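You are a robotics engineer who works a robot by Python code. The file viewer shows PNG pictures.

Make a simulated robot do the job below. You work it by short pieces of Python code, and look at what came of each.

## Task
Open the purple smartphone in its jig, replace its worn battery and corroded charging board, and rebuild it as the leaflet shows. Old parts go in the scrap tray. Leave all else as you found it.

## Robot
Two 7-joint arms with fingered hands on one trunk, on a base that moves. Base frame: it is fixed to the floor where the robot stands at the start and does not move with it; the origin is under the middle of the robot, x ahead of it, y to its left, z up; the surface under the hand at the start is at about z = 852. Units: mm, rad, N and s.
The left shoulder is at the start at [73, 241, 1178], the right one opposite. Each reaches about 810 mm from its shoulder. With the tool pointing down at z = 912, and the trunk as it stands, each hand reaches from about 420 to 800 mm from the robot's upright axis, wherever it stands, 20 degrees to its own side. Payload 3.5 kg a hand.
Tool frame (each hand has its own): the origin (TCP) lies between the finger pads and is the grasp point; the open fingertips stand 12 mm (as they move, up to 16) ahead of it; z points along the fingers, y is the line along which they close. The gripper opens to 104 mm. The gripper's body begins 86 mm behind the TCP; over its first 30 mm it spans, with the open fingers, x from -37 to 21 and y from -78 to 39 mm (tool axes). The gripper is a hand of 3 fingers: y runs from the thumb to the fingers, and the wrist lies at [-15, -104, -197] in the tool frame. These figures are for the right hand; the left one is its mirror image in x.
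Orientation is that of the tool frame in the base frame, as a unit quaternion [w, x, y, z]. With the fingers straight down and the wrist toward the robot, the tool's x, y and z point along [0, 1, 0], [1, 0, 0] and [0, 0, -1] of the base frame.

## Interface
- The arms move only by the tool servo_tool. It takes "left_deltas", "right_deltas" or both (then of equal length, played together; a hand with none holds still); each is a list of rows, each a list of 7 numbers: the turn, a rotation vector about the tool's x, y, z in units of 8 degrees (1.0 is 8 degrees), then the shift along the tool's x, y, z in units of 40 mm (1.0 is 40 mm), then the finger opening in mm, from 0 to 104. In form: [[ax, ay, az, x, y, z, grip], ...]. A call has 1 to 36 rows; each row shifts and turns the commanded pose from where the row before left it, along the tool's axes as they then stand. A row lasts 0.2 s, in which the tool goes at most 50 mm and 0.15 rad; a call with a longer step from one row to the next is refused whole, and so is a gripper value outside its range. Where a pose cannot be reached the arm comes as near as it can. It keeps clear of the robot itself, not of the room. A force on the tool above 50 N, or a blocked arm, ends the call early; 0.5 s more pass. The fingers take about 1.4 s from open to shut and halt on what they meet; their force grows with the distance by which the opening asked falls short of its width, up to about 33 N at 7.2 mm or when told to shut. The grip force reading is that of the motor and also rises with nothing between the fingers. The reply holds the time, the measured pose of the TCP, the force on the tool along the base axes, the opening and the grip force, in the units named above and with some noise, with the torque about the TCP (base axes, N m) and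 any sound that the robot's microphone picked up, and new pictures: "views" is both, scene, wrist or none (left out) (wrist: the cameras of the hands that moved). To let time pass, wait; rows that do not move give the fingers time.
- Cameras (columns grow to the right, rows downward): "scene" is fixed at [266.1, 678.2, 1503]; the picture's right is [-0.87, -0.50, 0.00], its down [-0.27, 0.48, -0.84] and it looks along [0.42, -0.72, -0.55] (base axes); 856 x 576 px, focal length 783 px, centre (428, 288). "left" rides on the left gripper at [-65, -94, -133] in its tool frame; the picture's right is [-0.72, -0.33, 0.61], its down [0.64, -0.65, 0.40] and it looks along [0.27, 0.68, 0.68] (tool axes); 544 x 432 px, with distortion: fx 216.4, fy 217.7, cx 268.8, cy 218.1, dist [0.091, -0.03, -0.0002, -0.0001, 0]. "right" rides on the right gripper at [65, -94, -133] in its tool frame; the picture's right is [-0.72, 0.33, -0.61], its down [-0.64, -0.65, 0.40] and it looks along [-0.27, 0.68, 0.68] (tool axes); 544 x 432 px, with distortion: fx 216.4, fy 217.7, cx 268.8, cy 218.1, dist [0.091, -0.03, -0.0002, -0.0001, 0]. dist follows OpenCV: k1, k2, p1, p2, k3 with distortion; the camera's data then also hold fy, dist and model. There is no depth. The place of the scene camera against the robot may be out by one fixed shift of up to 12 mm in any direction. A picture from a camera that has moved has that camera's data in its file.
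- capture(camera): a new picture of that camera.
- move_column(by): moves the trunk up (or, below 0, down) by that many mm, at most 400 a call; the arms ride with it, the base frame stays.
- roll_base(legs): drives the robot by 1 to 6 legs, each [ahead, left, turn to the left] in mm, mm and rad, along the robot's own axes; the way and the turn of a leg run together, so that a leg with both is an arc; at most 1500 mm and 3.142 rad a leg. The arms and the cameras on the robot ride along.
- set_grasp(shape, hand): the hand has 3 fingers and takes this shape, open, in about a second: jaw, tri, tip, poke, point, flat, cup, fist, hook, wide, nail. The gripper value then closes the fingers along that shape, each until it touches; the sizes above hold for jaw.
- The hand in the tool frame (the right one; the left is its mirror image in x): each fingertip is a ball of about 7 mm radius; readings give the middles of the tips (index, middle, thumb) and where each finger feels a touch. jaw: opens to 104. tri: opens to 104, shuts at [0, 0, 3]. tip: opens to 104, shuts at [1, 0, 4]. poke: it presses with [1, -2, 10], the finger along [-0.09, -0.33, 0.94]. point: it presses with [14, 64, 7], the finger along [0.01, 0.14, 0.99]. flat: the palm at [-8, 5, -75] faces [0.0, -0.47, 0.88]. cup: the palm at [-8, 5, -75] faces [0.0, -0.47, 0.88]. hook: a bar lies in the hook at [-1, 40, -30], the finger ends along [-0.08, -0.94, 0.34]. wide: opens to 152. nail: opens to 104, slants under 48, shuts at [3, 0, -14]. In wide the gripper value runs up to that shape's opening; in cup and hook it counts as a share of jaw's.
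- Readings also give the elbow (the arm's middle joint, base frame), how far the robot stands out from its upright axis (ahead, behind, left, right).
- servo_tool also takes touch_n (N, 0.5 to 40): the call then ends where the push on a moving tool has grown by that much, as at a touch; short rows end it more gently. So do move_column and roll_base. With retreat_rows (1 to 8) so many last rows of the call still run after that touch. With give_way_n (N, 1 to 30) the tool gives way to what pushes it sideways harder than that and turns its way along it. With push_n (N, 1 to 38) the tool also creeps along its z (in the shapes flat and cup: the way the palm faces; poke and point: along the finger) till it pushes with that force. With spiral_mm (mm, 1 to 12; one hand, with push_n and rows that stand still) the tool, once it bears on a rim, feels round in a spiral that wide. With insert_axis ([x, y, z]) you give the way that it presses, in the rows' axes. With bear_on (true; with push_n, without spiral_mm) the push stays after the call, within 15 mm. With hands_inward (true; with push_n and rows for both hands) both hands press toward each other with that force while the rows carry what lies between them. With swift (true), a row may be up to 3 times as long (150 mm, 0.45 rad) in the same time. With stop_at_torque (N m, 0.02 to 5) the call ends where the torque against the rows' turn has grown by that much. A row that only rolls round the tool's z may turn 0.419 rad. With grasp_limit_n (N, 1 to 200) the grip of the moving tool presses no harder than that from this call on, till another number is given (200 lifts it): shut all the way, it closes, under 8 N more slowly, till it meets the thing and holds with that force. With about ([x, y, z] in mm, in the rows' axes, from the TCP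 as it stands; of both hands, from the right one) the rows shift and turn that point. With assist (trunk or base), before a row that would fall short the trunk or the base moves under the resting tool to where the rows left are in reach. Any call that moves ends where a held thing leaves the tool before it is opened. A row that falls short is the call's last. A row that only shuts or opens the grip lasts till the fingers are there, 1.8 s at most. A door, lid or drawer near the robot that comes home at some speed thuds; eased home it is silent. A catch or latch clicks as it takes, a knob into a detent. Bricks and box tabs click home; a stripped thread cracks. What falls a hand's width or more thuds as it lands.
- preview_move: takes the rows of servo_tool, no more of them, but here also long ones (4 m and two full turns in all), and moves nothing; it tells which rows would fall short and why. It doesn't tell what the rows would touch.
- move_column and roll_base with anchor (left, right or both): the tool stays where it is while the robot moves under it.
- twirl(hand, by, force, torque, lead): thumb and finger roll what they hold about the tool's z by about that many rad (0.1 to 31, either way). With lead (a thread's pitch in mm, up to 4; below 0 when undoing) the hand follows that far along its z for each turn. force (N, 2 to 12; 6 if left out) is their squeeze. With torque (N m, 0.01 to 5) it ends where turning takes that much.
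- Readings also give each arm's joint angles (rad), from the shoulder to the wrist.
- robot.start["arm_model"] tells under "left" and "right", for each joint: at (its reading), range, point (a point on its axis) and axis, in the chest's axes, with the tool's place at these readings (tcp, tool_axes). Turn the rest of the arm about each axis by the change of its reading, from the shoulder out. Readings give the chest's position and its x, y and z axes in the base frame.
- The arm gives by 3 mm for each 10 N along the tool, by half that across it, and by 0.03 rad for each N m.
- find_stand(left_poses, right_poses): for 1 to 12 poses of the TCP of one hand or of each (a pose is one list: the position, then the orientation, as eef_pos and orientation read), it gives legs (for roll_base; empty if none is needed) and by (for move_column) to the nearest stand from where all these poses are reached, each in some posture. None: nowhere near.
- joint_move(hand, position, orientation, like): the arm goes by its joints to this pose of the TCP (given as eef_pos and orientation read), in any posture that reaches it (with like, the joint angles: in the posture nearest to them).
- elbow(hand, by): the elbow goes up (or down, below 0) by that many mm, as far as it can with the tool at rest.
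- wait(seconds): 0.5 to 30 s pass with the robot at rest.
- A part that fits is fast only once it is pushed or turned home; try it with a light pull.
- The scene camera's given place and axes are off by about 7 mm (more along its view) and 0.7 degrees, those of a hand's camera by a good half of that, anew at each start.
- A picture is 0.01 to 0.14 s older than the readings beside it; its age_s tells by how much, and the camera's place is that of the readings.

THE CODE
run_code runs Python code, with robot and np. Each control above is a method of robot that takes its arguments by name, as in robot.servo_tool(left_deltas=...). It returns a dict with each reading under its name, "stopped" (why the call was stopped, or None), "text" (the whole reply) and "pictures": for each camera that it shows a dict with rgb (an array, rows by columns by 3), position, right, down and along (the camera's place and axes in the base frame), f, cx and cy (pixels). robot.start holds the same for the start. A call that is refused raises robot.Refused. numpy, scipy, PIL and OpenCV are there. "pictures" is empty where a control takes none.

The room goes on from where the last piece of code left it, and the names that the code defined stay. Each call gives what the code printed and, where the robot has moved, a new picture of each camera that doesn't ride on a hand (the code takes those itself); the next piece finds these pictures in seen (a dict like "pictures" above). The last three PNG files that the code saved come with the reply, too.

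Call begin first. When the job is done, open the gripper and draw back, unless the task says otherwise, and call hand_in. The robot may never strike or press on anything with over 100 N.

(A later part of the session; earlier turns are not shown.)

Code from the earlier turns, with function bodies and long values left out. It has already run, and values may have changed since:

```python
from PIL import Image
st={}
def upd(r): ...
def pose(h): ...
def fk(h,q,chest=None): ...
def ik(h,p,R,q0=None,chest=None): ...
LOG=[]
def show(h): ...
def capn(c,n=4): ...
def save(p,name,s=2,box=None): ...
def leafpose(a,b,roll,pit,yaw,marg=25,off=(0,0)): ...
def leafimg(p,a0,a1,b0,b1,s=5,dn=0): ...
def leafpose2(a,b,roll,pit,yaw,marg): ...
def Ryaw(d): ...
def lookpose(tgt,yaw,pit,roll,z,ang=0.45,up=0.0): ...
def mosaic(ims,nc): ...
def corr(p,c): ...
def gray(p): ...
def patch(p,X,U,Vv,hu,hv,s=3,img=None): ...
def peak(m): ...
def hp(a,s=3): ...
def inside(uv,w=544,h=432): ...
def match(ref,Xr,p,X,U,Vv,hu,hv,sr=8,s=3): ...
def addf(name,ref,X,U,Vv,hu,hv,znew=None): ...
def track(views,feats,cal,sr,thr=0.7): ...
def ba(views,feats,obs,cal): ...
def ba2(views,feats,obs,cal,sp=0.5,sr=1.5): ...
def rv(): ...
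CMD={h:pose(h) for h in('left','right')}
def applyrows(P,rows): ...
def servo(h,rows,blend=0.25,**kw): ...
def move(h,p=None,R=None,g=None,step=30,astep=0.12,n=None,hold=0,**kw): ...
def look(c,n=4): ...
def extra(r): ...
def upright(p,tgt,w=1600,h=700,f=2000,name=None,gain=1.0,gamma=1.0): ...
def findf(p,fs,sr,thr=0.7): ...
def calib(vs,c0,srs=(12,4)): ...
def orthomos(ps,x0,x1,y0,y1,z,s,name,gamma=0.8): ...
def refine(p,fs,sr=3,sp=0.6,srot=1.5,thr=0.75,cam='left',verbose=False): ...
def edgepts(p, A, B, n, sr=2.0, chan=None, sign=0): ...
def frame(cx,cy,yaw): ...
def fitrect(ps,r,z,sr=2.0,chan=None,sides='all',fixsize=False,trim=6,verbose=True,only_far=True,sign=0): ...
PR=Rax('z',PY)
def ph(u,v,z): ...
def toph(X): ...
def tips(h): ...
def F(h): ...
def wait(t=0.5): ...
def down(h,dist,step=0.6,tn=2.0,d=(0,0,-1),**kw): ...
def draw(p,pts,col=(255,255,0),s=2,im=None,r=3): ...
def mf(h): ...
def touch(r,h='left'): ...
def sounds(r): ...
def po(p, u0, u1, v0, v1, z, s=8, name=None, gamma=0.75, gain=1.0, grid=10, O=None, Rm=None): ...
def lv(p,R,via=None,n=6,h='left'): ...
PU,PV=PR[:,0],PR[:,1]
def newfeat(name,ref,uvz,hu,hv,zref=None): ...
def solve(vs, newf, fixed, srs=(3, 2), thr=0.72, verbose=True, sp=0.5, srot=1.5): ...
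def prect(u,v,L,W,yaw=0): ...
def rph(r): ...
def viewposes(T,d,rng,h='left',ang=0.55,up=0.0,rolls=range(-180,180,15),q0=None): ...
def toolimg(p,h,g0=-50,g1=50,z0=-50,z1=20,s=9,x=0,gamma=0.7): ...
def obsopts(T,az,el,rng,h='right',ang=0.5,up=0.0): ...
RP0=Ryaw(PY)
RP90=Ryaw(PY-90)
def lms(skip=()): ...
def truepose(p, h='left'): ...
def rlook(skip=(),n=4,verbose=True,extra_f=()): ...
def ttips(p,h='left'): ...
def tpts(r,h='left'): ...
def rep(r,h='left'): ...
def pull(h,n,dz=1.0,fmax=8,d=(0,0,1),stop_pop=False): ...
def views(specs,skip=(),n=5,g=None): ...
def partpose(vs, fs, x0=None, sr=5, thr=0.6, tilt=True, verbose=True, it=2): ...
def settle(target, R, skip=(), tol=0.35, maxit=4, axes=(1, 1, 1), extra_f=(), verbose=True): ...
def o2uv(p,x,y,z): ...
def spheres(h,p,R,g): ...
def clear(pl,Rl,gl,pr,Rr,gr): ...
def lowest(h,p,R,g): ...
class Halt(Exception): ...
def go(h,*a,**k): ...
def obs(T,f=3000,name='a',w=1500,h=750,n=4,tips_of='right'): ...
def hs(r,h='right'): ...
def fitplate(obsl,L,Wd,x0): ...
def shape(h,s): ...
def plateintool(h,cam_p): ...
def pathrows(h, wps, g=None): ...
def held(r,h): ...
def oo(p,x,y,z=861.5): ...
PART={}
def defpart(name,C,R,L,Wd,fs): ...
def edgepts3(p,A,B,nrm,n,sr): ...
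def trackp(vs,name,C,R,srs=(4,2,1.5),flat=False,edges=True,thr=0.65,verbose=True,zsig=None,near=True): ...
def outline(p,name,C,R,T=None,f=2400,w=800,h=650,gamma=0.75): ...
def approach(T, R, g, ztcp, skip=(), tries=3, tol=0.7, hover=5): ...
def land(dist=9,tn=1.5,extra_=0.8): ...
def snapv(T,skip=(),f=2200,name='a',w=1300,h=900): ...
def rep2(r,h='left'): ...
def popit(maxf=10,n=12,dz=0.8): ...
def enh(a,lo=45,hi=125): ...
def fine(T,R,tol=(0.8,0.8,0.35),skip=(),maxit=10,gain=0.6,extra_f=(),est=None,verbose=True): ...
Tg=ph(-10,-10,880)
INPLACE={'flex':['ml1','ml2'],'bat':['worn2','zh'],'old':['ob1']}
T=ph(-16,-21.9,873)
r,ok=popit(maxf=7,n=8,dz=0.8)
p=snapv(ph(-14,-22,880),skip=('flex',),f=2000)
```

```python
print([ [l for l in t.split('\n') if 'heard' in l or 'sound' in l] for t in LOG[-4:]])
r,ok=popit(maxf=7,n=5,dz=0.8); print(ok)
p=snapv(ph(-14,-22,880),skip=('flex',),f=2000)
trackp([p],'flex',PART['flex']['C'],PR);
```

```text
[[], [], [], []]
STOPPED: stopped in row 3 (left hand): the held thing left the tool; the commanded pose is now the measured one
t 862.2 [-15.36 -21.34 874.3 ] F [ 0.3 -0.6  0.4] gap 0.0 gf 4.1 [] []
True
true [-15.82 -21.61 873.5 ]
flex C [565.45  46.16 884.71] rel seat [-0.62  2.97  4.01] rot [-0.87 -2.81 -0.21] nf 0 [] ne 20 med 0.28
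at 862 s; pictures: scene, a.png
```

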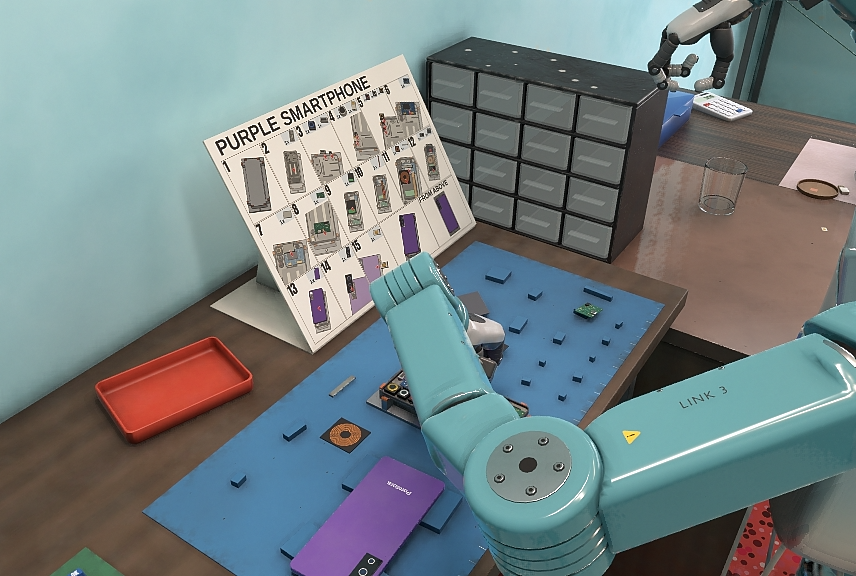

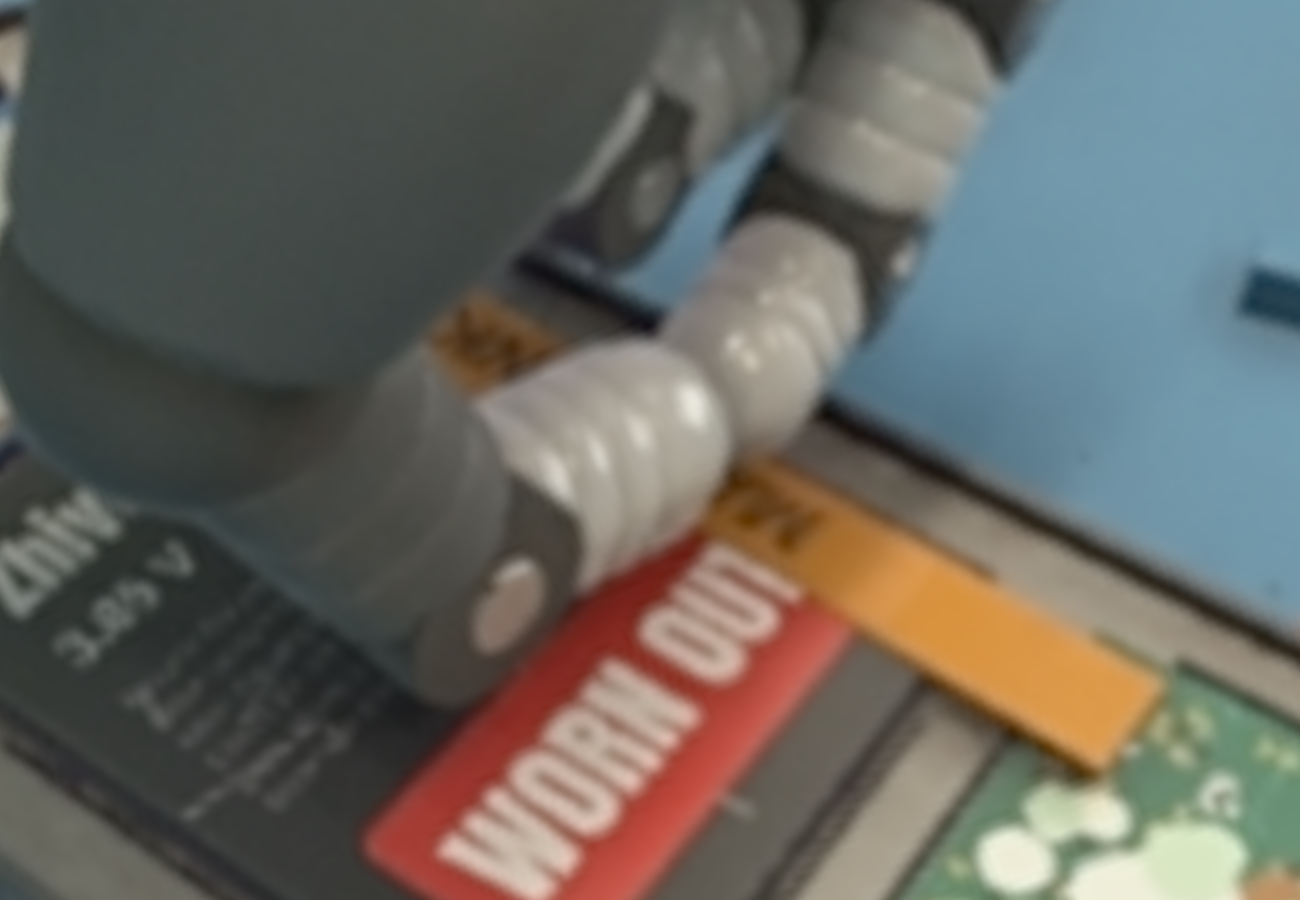

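```python
print([ [l for l in t.split('\n') if 'heard' in l or 'sound' in l] for t in LOG[-3:]])
INPLACE.pop('flex',None)
r=go('left',CMD['left'][0]+[0,0,5],step=2,hold=1); rep2(r)
r=go('left',CMD['left'][0]+[0,0,25],step=8,hold=1); rep2(r)
p=snapv(ph(-14,-22,880),f=2000,name='a')
V=views([(Tg,-90,0,0,905,0.45,0),(Tg,-20,0,0,905,0.45,0)])
FX=trackp(V,'flex',PART['flex']['C']+[0,1,0.5],PR)
Image.fromarray(mosaic([po(v,-85,60,-42,42,880.7,s=6) for v in V],2)).save('b.png')
upright(V[0],Tg,w=1600,h=800,f=2000,name='c',gamma=0.7);
```

```text
[[], [], []]
t 863.6 [-13.15 -21.29 877.3 ] F [0.6 0.7 0.6] gap 0.0 gf 8.3 [] ['heard: snap']
t 864.8 [-13.66 -21.23 903.4 ] F [ 0.1 -0.6  0.6] gap 0.0 gf 8.1 [] []
true [-13.91 -20.51 904.19]
flex C [565.89  43.24 880.68] rel seat [ 0.01  0.09 -0.02] rot [-0.63 -0.12 -2.09] nf 6 [0.98 0.98 0.94 0.97 0.98 0.94] ne 59 med 0.2
at 870 s; pictures: scene, a.png, b.png, c.png
```

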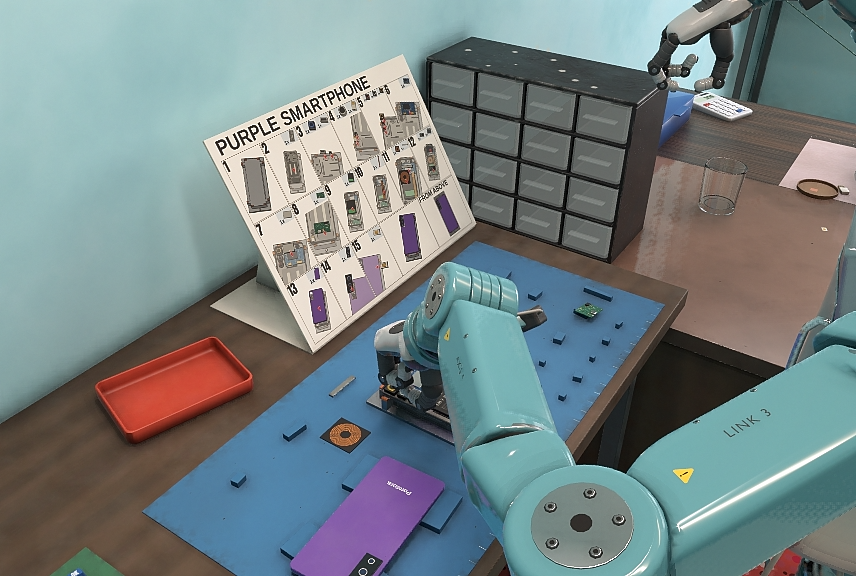

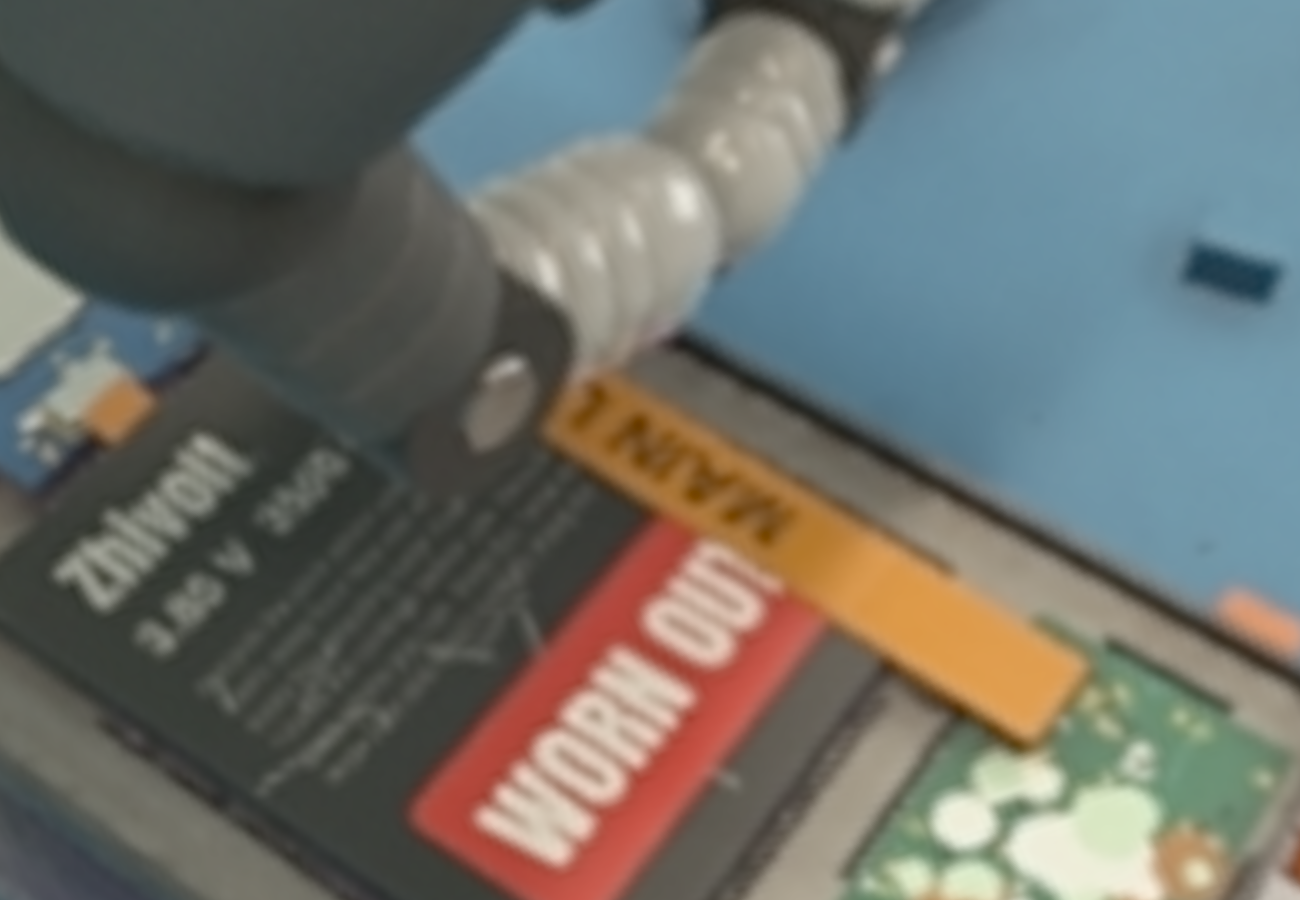

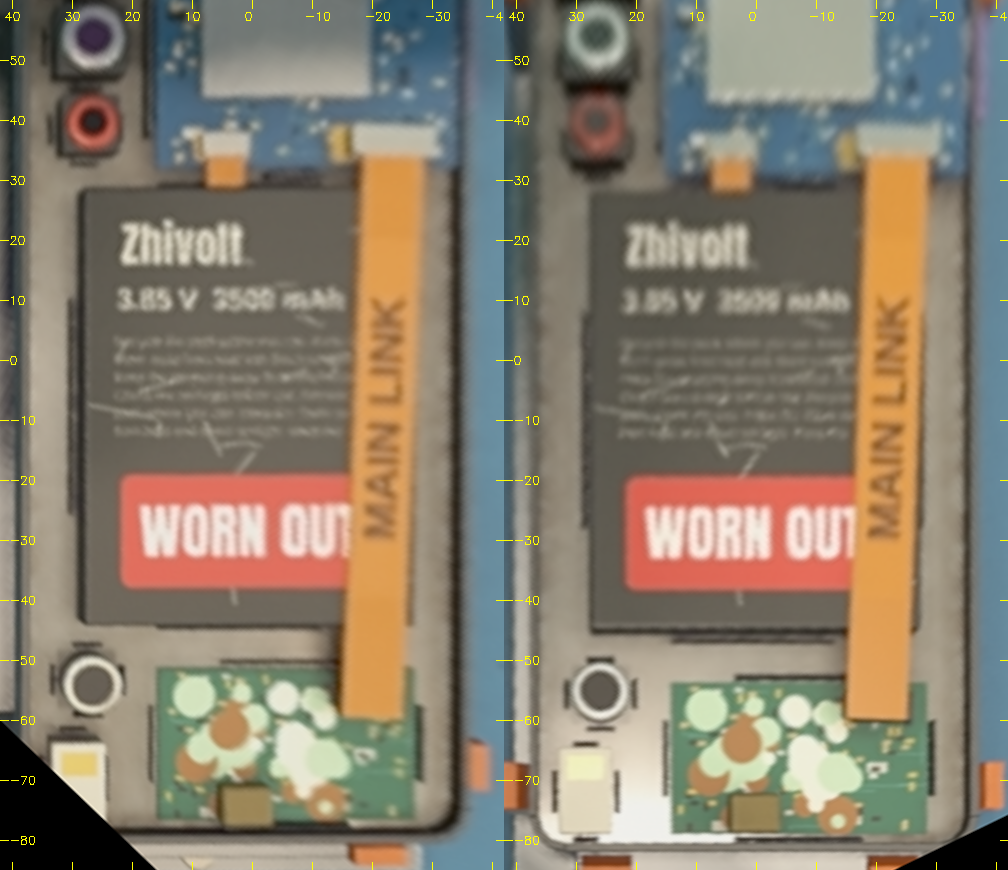

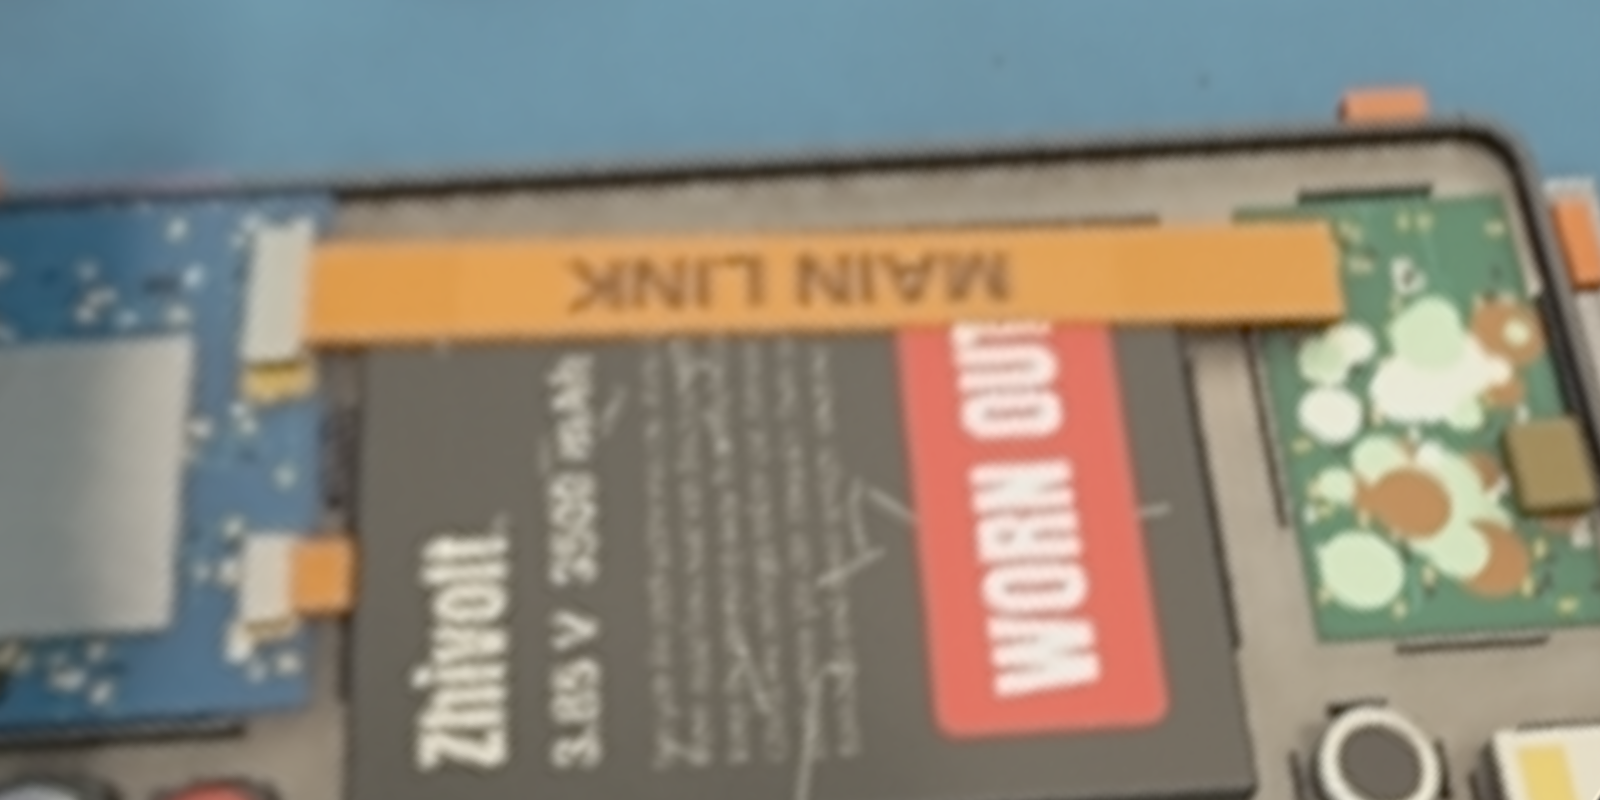

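```python
for i,t in enumerate(LOG):
    s_=[l for l in t.split('\n') if 'heard' in l]
    if s_: print(i,[l for l in t.split('\n') if l.startswith('time')],s_)
print(len(LOG))
i=[i for i,t in enumerate(LOG) if 'snap' in t][-1]
print(LOG[i-1][:1500]); print('-----'); print(LOG[i][:1500])
```

```text
94 ['time_s: 164.6'] ['heard: pop']
230 ['time_s: 367.7'] ['heard: pop']
423 ['time_s: 697.9'] ['heard: pop']
466 ['time_s: 756.7'] ['heard: pop']
508 ['time_s: 821.4'] ['heard: pop']
535 ['time_s: 863.6'] ['heard: snap']
541
time_s: 862.2
left_eef_pos: [563.4, 43.9, 874.3]
left_orientation: [-0.002, 0.999, -0.032, -0.002]
left_ft_force: [0.2, -0.2, 1.7]
left_mean force: [0.22, -0.65, 0.43]
left_moment: [0.02, 0.0, 0.01]
left_finger_gap: 0.0
left_finger_force: 4.1
left_shape: nail
left_fingertips: [[-3.3, 5.8, -13.7], [9.2, -3.7, -48.1], [-2.7, -7.4, -14.8]]
left_joint angles: [1.25, 0.785, -1.255, 1.648, 1.751, -1.152, -0.937]
left_elbow: [374.5, 327.4, 1080.1]
right_eef_pos: [476.4, -379.3, 1129.2]
right_orientation: [-0.001, 0.499, 0.867, -0.002]
right_ft_force: [0.6, 0.4, 0.1]
right_mean force: [0.36, -0.21, 0.07]
right_moment: [0.03, -0.02, 0.02]
right_finger_gap: 20.5
right_finger_force: 0.1
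right_shape: nail
right_fingertips: [[2.3, 17.6, -13.8], [-9.1, -3.9, -47.0], [3.2, -17.6, -15.9]]
right_joint angles: [1.573, 1.36, -0.78, 2.295, 1.712, -1.489, 0.445]
right_elbow: [250.7, -636.1, 1185.3]
left joints allow a turn about the tool's z of: [2.443, -3.316]
trunk travel left (down, up): [-275.0, 480.0]
robot x, y, heading: [90.3, -105.4, -0.001]
stands out: [548.0, 240.0, 507.0, 602.0]
chest position: [144.3, -106.6, 1180.6]
chest axes: [[0.9889, 0.0015, -0.1485], [-0.0015, 1.0, 0.0], [0.1485, 0.0002, 0.9889]]
stopped in row 3 (left hand): the held thing left the tool; the commanded pose is now the measured one
-----
time_s: 863.6
left_eef_pos: [565.6, 43.8, 877.3]
left_orientation: [-0.002, 0.999, -0.032, -0.002]
left_ft_force: [0.6, 0.7, 0.6]
left_moment: [0.02, 0.0, -0.02]
left_finger_gap: 0.0
left_finger_force: 8.3
left_shape: nail
left_fingertips: [[-4.4, 3.8, -14.5], [9.0, -2.6, -58.4], [-2.7, -7.4, -14.8]]
left_joint angles: [1.257, 0.787, -1.25, 1.651, 1.756, -1.161, -0.934]
left_elbow: [377.6, 327.4, 1081.3]
right_eef_pos: [476.6, -379.3, 1129.1]
right_orientation: [-0.001, 0.499, 0.867, -0.002]
right_ft_force: [-0.1, -0.4, 0.9]
right_moment: [-0.01, -0.04, 0.01]
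right_finger_gap: 20.5
right_finger_force: 0.0
right_shape: nail
right_fingertips: [[2.3, 17.6, -13.8], [-9.1, -3.9, -47.0], [3.2, -17.6, -15.9]]
right_joint angles: [1.573, 1.36, -0.78, 2.295, 1.712, -1.489, 0.445]
right_elbow: [250.7, -636.1, 1185.3]
left joints allow a turn about the tool's z of: [2.443, -3.316]
trunk travel left (down, up): [-275.0, 480.0]
robot x, y, heading: [90.3, -105.4, -0.001]
stands out: [548.0, 240.0, 508.0, 602.0]
chest position: [144.4, -106.6, 1180.6]
chest axes: [[0.9889, 0.0015, -0.1486], [-0.0015, 1.0, 0.0], [0.1486, 0.0002, 0.9889]]
heard: snap
at 870 s; pictures: none, as the robot has not moved
```

```python
_capn=capn
SND=[]
T=ph(-48.8,-21.0,870.6)
go('left',CMD['left'][0]+[0,0,15],g=13,step=15)
go('left',T+[0,0,45],RP90,step=25)
p=approach(T,RP90,13,870.6,hover=5,tries=2)
p=fine(T,RP90,tol=(0.8,0.8,0.3))
r=wait(0.5); rep(r)
p=snapv(ph(-50,-22,880),f=2200)
```

```text
  hover err [ 0.61 -2.91 -0.29] [-0.21 -0.17 -0.05] True
  hover err [-1.19  1.46 -2.26] [-0.26 -0.18 -0.04] True
  e(tool) [1.19 1.29 4.8 ] lm
  e(tool) [-0.25 -3.28  1.66] lm
  e(tool) [-0.42  0.48  1.22] lm
  e(tool) [-0.61 -0.04  1.04] lm
  e(tool) [-0.58  1.26  1.84] lm
  e(tool) [ 1.34 -1.98  0.16] lm
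  e(tool) [ 0.1  -1.47  0.64] lm
  e(tool) [-1.48 -2.2   1.56] lm
  e(tool) [1.   2.8  0.22] lm
  e(tool) [ 0.06 -1.36  0.15] lm
  e(tool) [-0.09 -1.54  0.1 ] lm
[-48.39 -21.87 870.3 ] F [-0.4 -0.2 10. ] gap 13.0 gf 0.0 [('idx', [-54.0, -36.5, 877.6])] []
true [-48.69 -22.47 870.81]
at 885 s; pictures: scene, a.png
```

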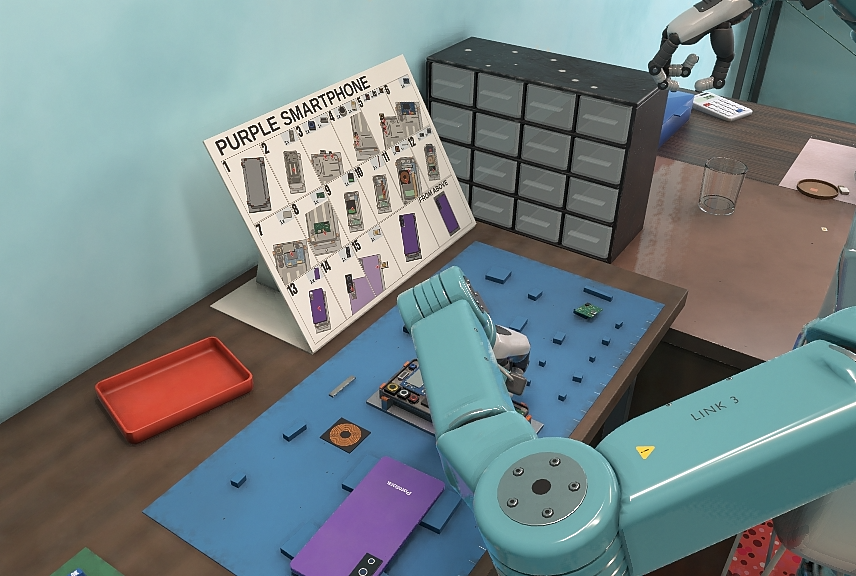

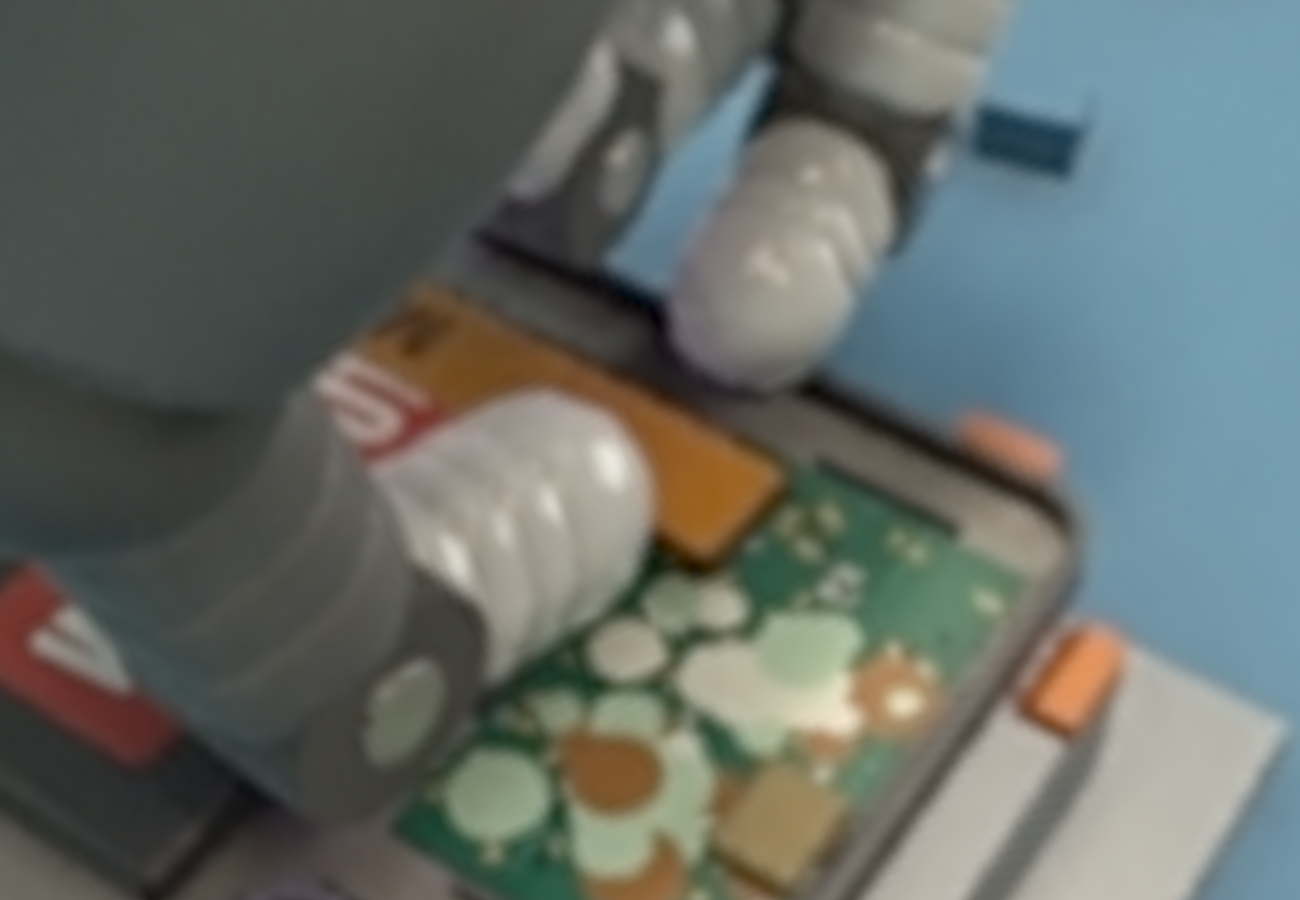

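```python
print(toph(CMD['left'][0]))
for i in range(5):
    r=move('left',CMD['left'][0]+[0,0,0.9],hold=2,blend=0); rep(r)
    if r['left_mean force'][2]<1.2: break
```

```text
[-48.8  -18.72 866.43]
[-48.2  -21.76 871.6 ] F [-0.2 -1.1  9. ] gap 13.1 gf 0.0 [('idx', [-54.0, -37.0, 877.8])] []
[-48.22 -21.46 871.7 ] F [-1.2 -0.6  8.8] gap 13.5 gf 0.0 [('idx', [-53.8, -37.3, 877.6])] []
[-48.23 -21.26 871.5 ] F [-0.5 -1.4  6.3] gap 14.1 gf 0.0 [('idx', [-54.2, -37.3, 878.8])] []
[-48.42 -21.37 872.  ] F [ 0.9 -1.8  4.6] gap 13.4 gf 0.1 [('idx', [-54.7, -37.3, 878.1])] []
[-49.25 -20.92 870.1 ] F [ 0.5 -0.8  1.4] gap 13.4 gf 0.1 [('idx', [-54.9, -39.1, 877.0])] []
at 889 s; pictures: scene
```

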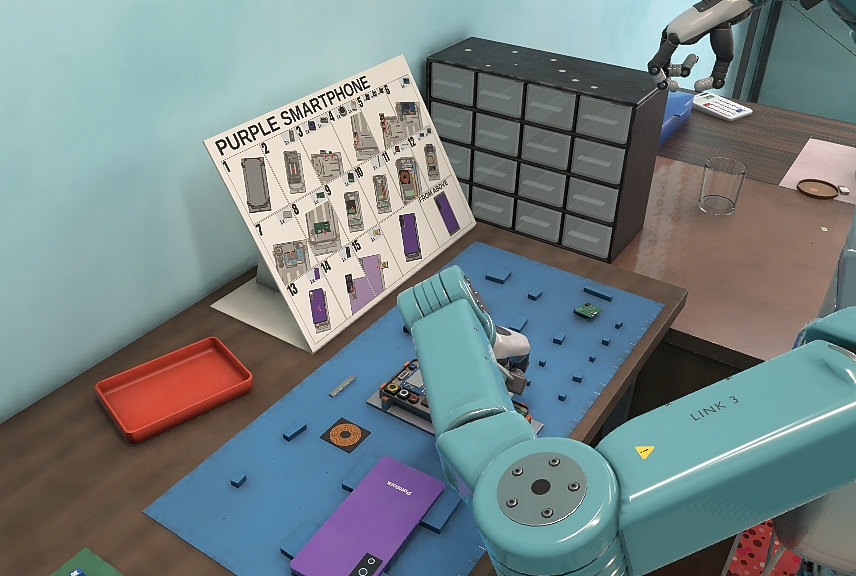

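```python
_upd=upd
def upd(r):
    for l in r.get('text','').split('\n'):
        if l.startswith('heard'): SND.append((r.get('time_s'),l)); print('   >>',r.get('time_s'),l)
    return _upd(r)
r=move('left',CMD['left'][0]+[0,0,0.6]-PV*1.2,hold=2,blend=0); rep(r)
p=rlook(verbose=False); print(toph(truepose(p)[0]))
```

```text
[-47.86 -20.83 871.6 ] F [-0.1 -0.2  0.5] gap 12.5 gf 0.1 [('idx', [-53.5, -37.2, 878.7])] []
[-48.17 -20.49 871.39]
at 890 s; pictures: scene
```

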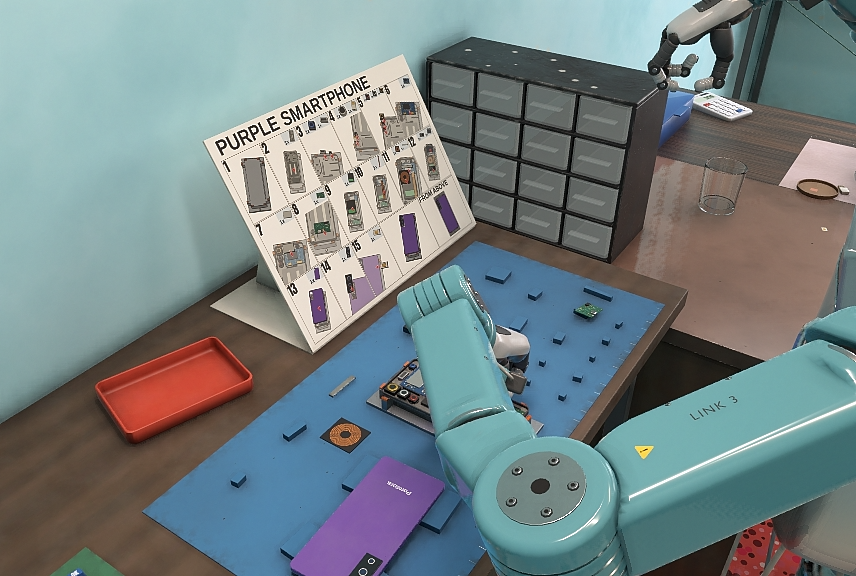

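```python
r=move('left',CMD['left'][0]+[0,0,-0.7],hold=2,blend=0); rep(r)
r=move('left',g=0,hold=5,blend=0,grasp_limit_n=5); rep2(r); rep(r)
p=snapv(ph(-50,-22,880),f=2200)
trackp([p],'flex',FX[0],FX[1],flat=True);
```

```text
[-47.96 -20.74 871.4 ] F [-0.8  0.5  1.7] gap 13.0 gf 0.1 [('idx', [-53.5, -37.6, 877.8])] []
   >> 892.9 heard: pop
t 892.9 [-48.24 -21.16 870.8 ] F [ 0.4 -2.1  1. ] gap 5.9 gf 4.7 [('idx', [-5.5, 4.5, -8.2]), ('thb', [-6.6, -6.2, -9.2])] ['heard: pop']
[-48.24 -21.16 870.8 ] F [ 0.4 -2.1  1. ] gap 5.9 gf 4.7 [('idx', [-53.7, -25.7, 879.0]), ('thb', [-54.8, -15.0, 880.0])] ['heard: pop']
true [-49.38 -20.98 871.21]
flex C [565.76  44.59 880.68] rel seat [-0.21  1.43 -0.02] rot [-0.63 -0.12  1.88] nf 1 [0.79] ne 15 med 0.55
at 893 s; pictures: scene, a.png
```

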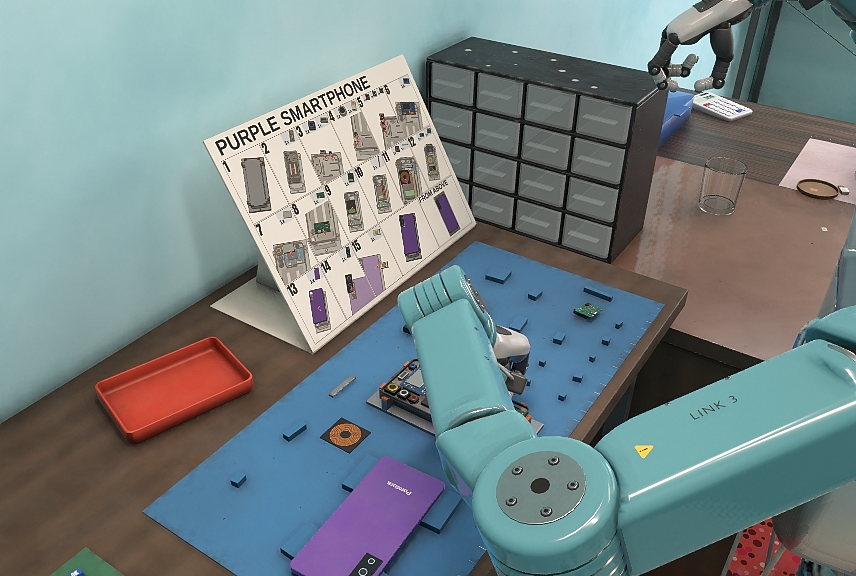

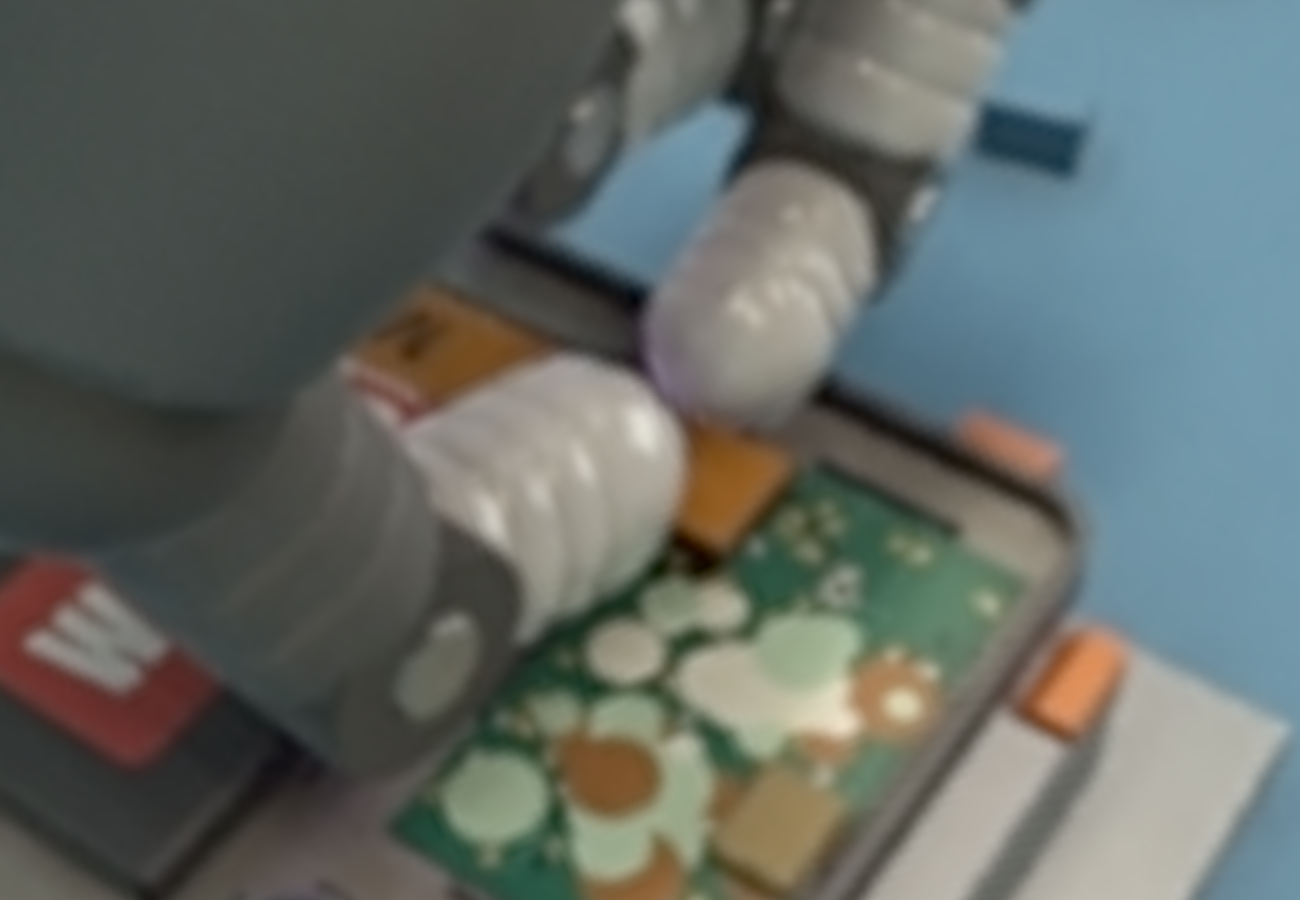

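```python
r=move('left',CMD['left'][0]+[0,0,4]-PV*0.8,step=1.5,hold=2,blend=0); rep2(r)
p=snapv(ph(-40,-22,880),f=2000)
trackp([p],'flex',FX[0]+[0,1,3],PR);
```

```text
t 894.0 [-48.71 -19.99 874.3 ] F [0.2 0.3 0.1] gap 4.6 gf 4.9 [('idx', [-3.0, 3.8, -7.9]), ('thb', [-6.1, -6.0, -8.5])] []
true [-50.29 -19.68 874.46]
flex C [563.35  49.58 887.98] rel seat [-2.94  6.25  7.28] rot [2.82 0.71 1.33] nf 1 [0.75] ne 16 med 0.26
at 894 s; pictures: scene, a.png
```

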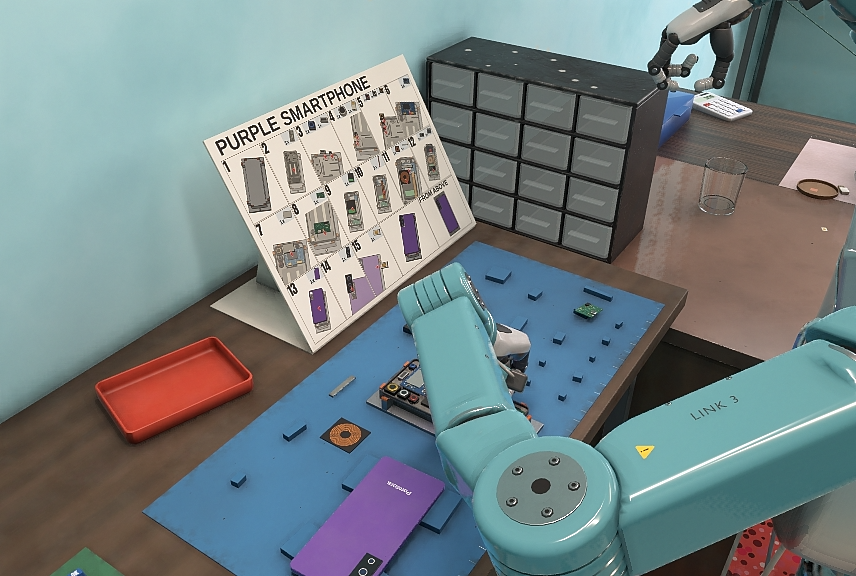

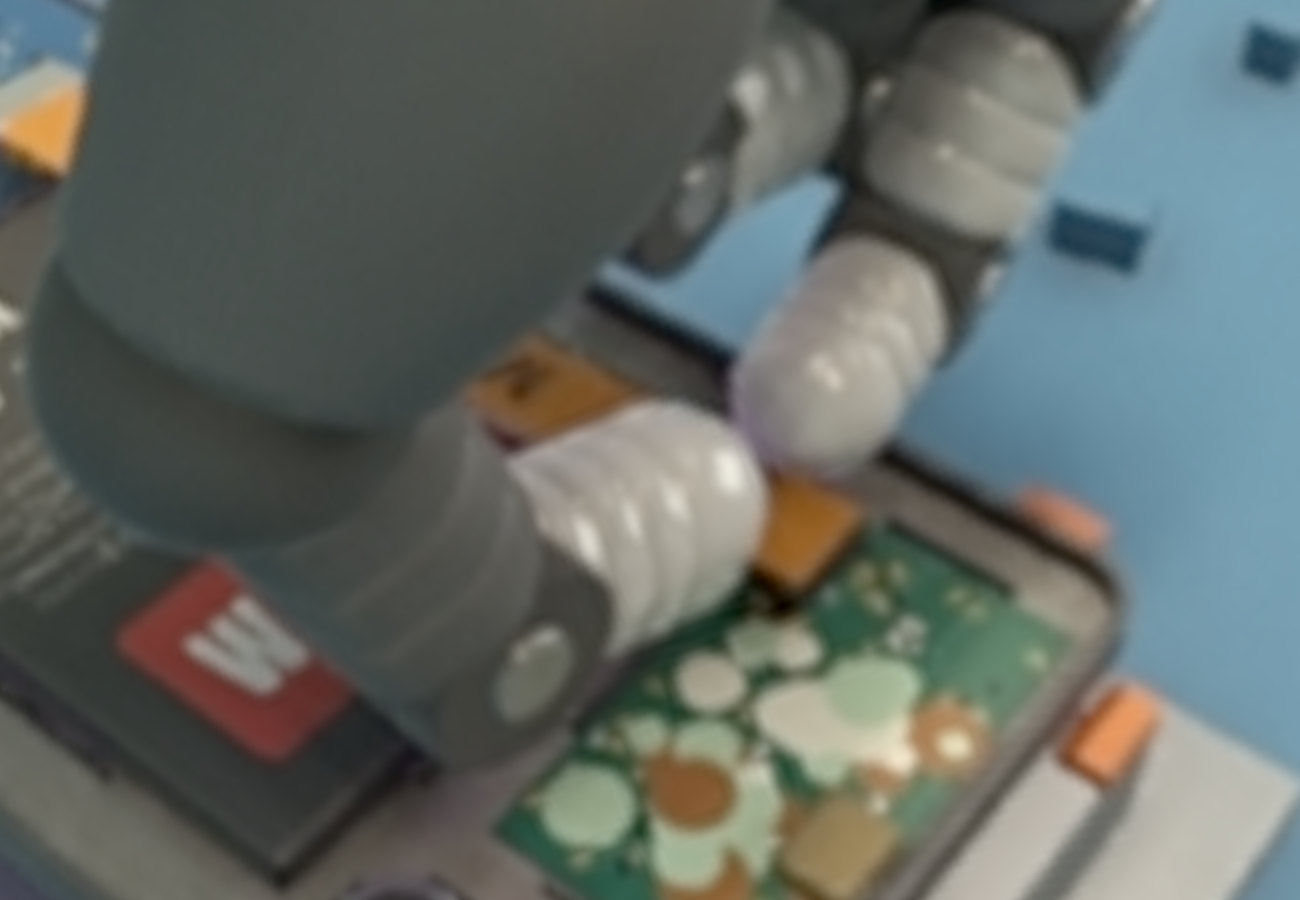

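```python
r=move('left',CMD['left'][0]+[0,0,14],step=5,hold=1,blend=0); rep2(r)
p=snapv(ph(-15,-22,895),f=1300)
```

```text
t 895.0 [-48.71 -19.99 887.8 ] F [-0.6 -0.  -0.8] gap 4.6 gf 5.1 [('idx', [-4.3, 4.3, -7.9]), ('thb', [-6.6, -5.5, -7.8])] []
true [-49.65 -20.78 888.44]
at 895 s; pictures: scene, a.png
```

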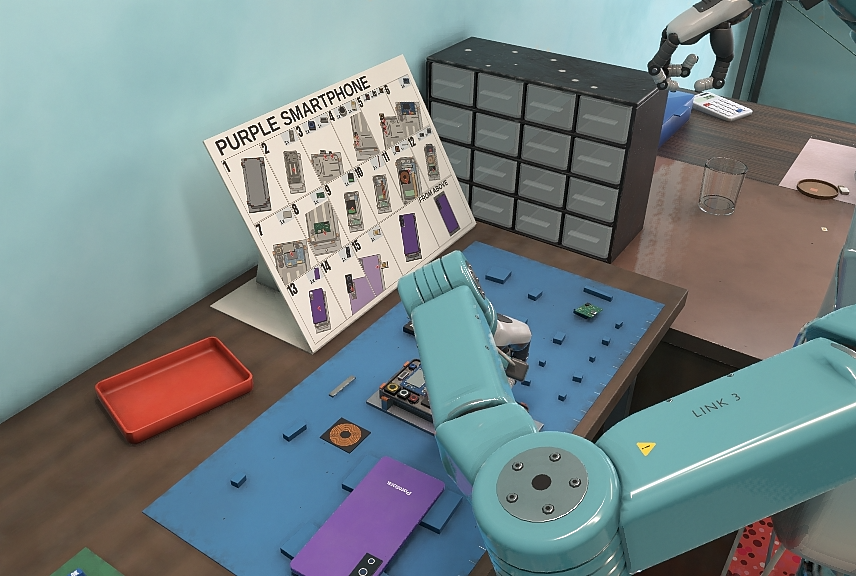

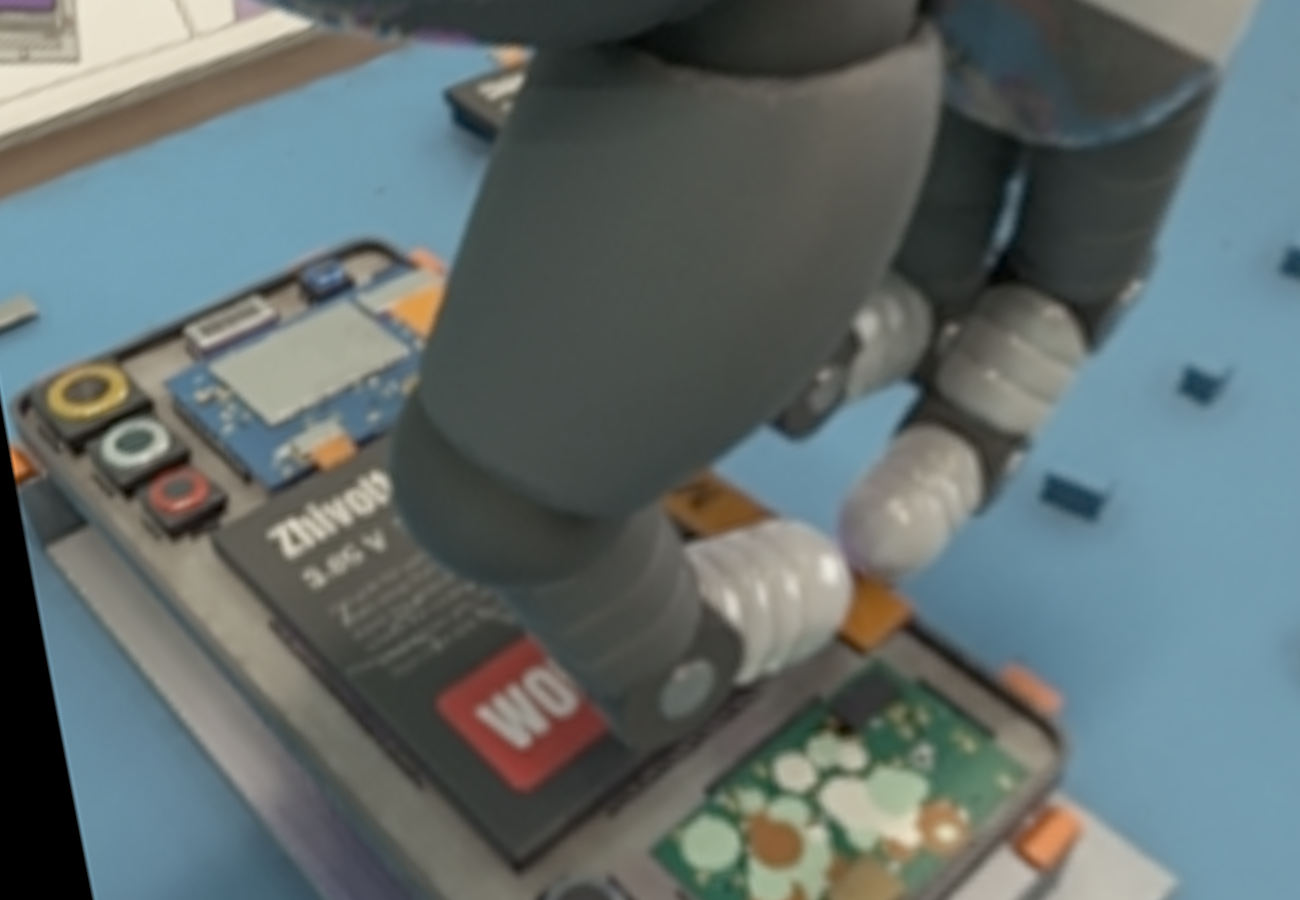

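```python
p0=CMD['left'][0]
T=np.array([674,222,852.])
rows=pathrows('left',[(p0+[0,0,6],None,2),([T[0],T[1],p0[2]+6],RP0,18),(T,None,6)])
r=servo('left',rows,blend=0); rep2(r)
if held(r,'left'):
    r=down('left',10,step=0.8,tn=1.5,blend=0); rep2(r)
p=look('left',3); upright(p,[674,245,853],w=1300,h=900,f=1300,name='a',gamma=0.7)
print(pose('left')[0])
```

```text
t 900.7 [ 84.52 165.2  851.9 ] F [-0.3  0.5  0.1] gap 4.1 gf 5.1 [('idx', [-4.3, 3.9, -7.1]), ('thb', [-6.5, -5.8, -8.8])] []
STOPPED: stopped in row 10 (left hand): the force on the tool changed by as much as was asked; the commanded pose now lies on the row's line, as far along as the tool got
t 903.3 [ 84.79 164.01 844.9 ] F [0.3 1.2 1.7] gap 3.9 gf 4.2 [('idx', [-3.9, 3.8, -7.9]), ('thb', [-5.8, -6.1, -9.0])] []
[675.3 222.4 844.9]
at 903 s; pictures: scene, a.png
```

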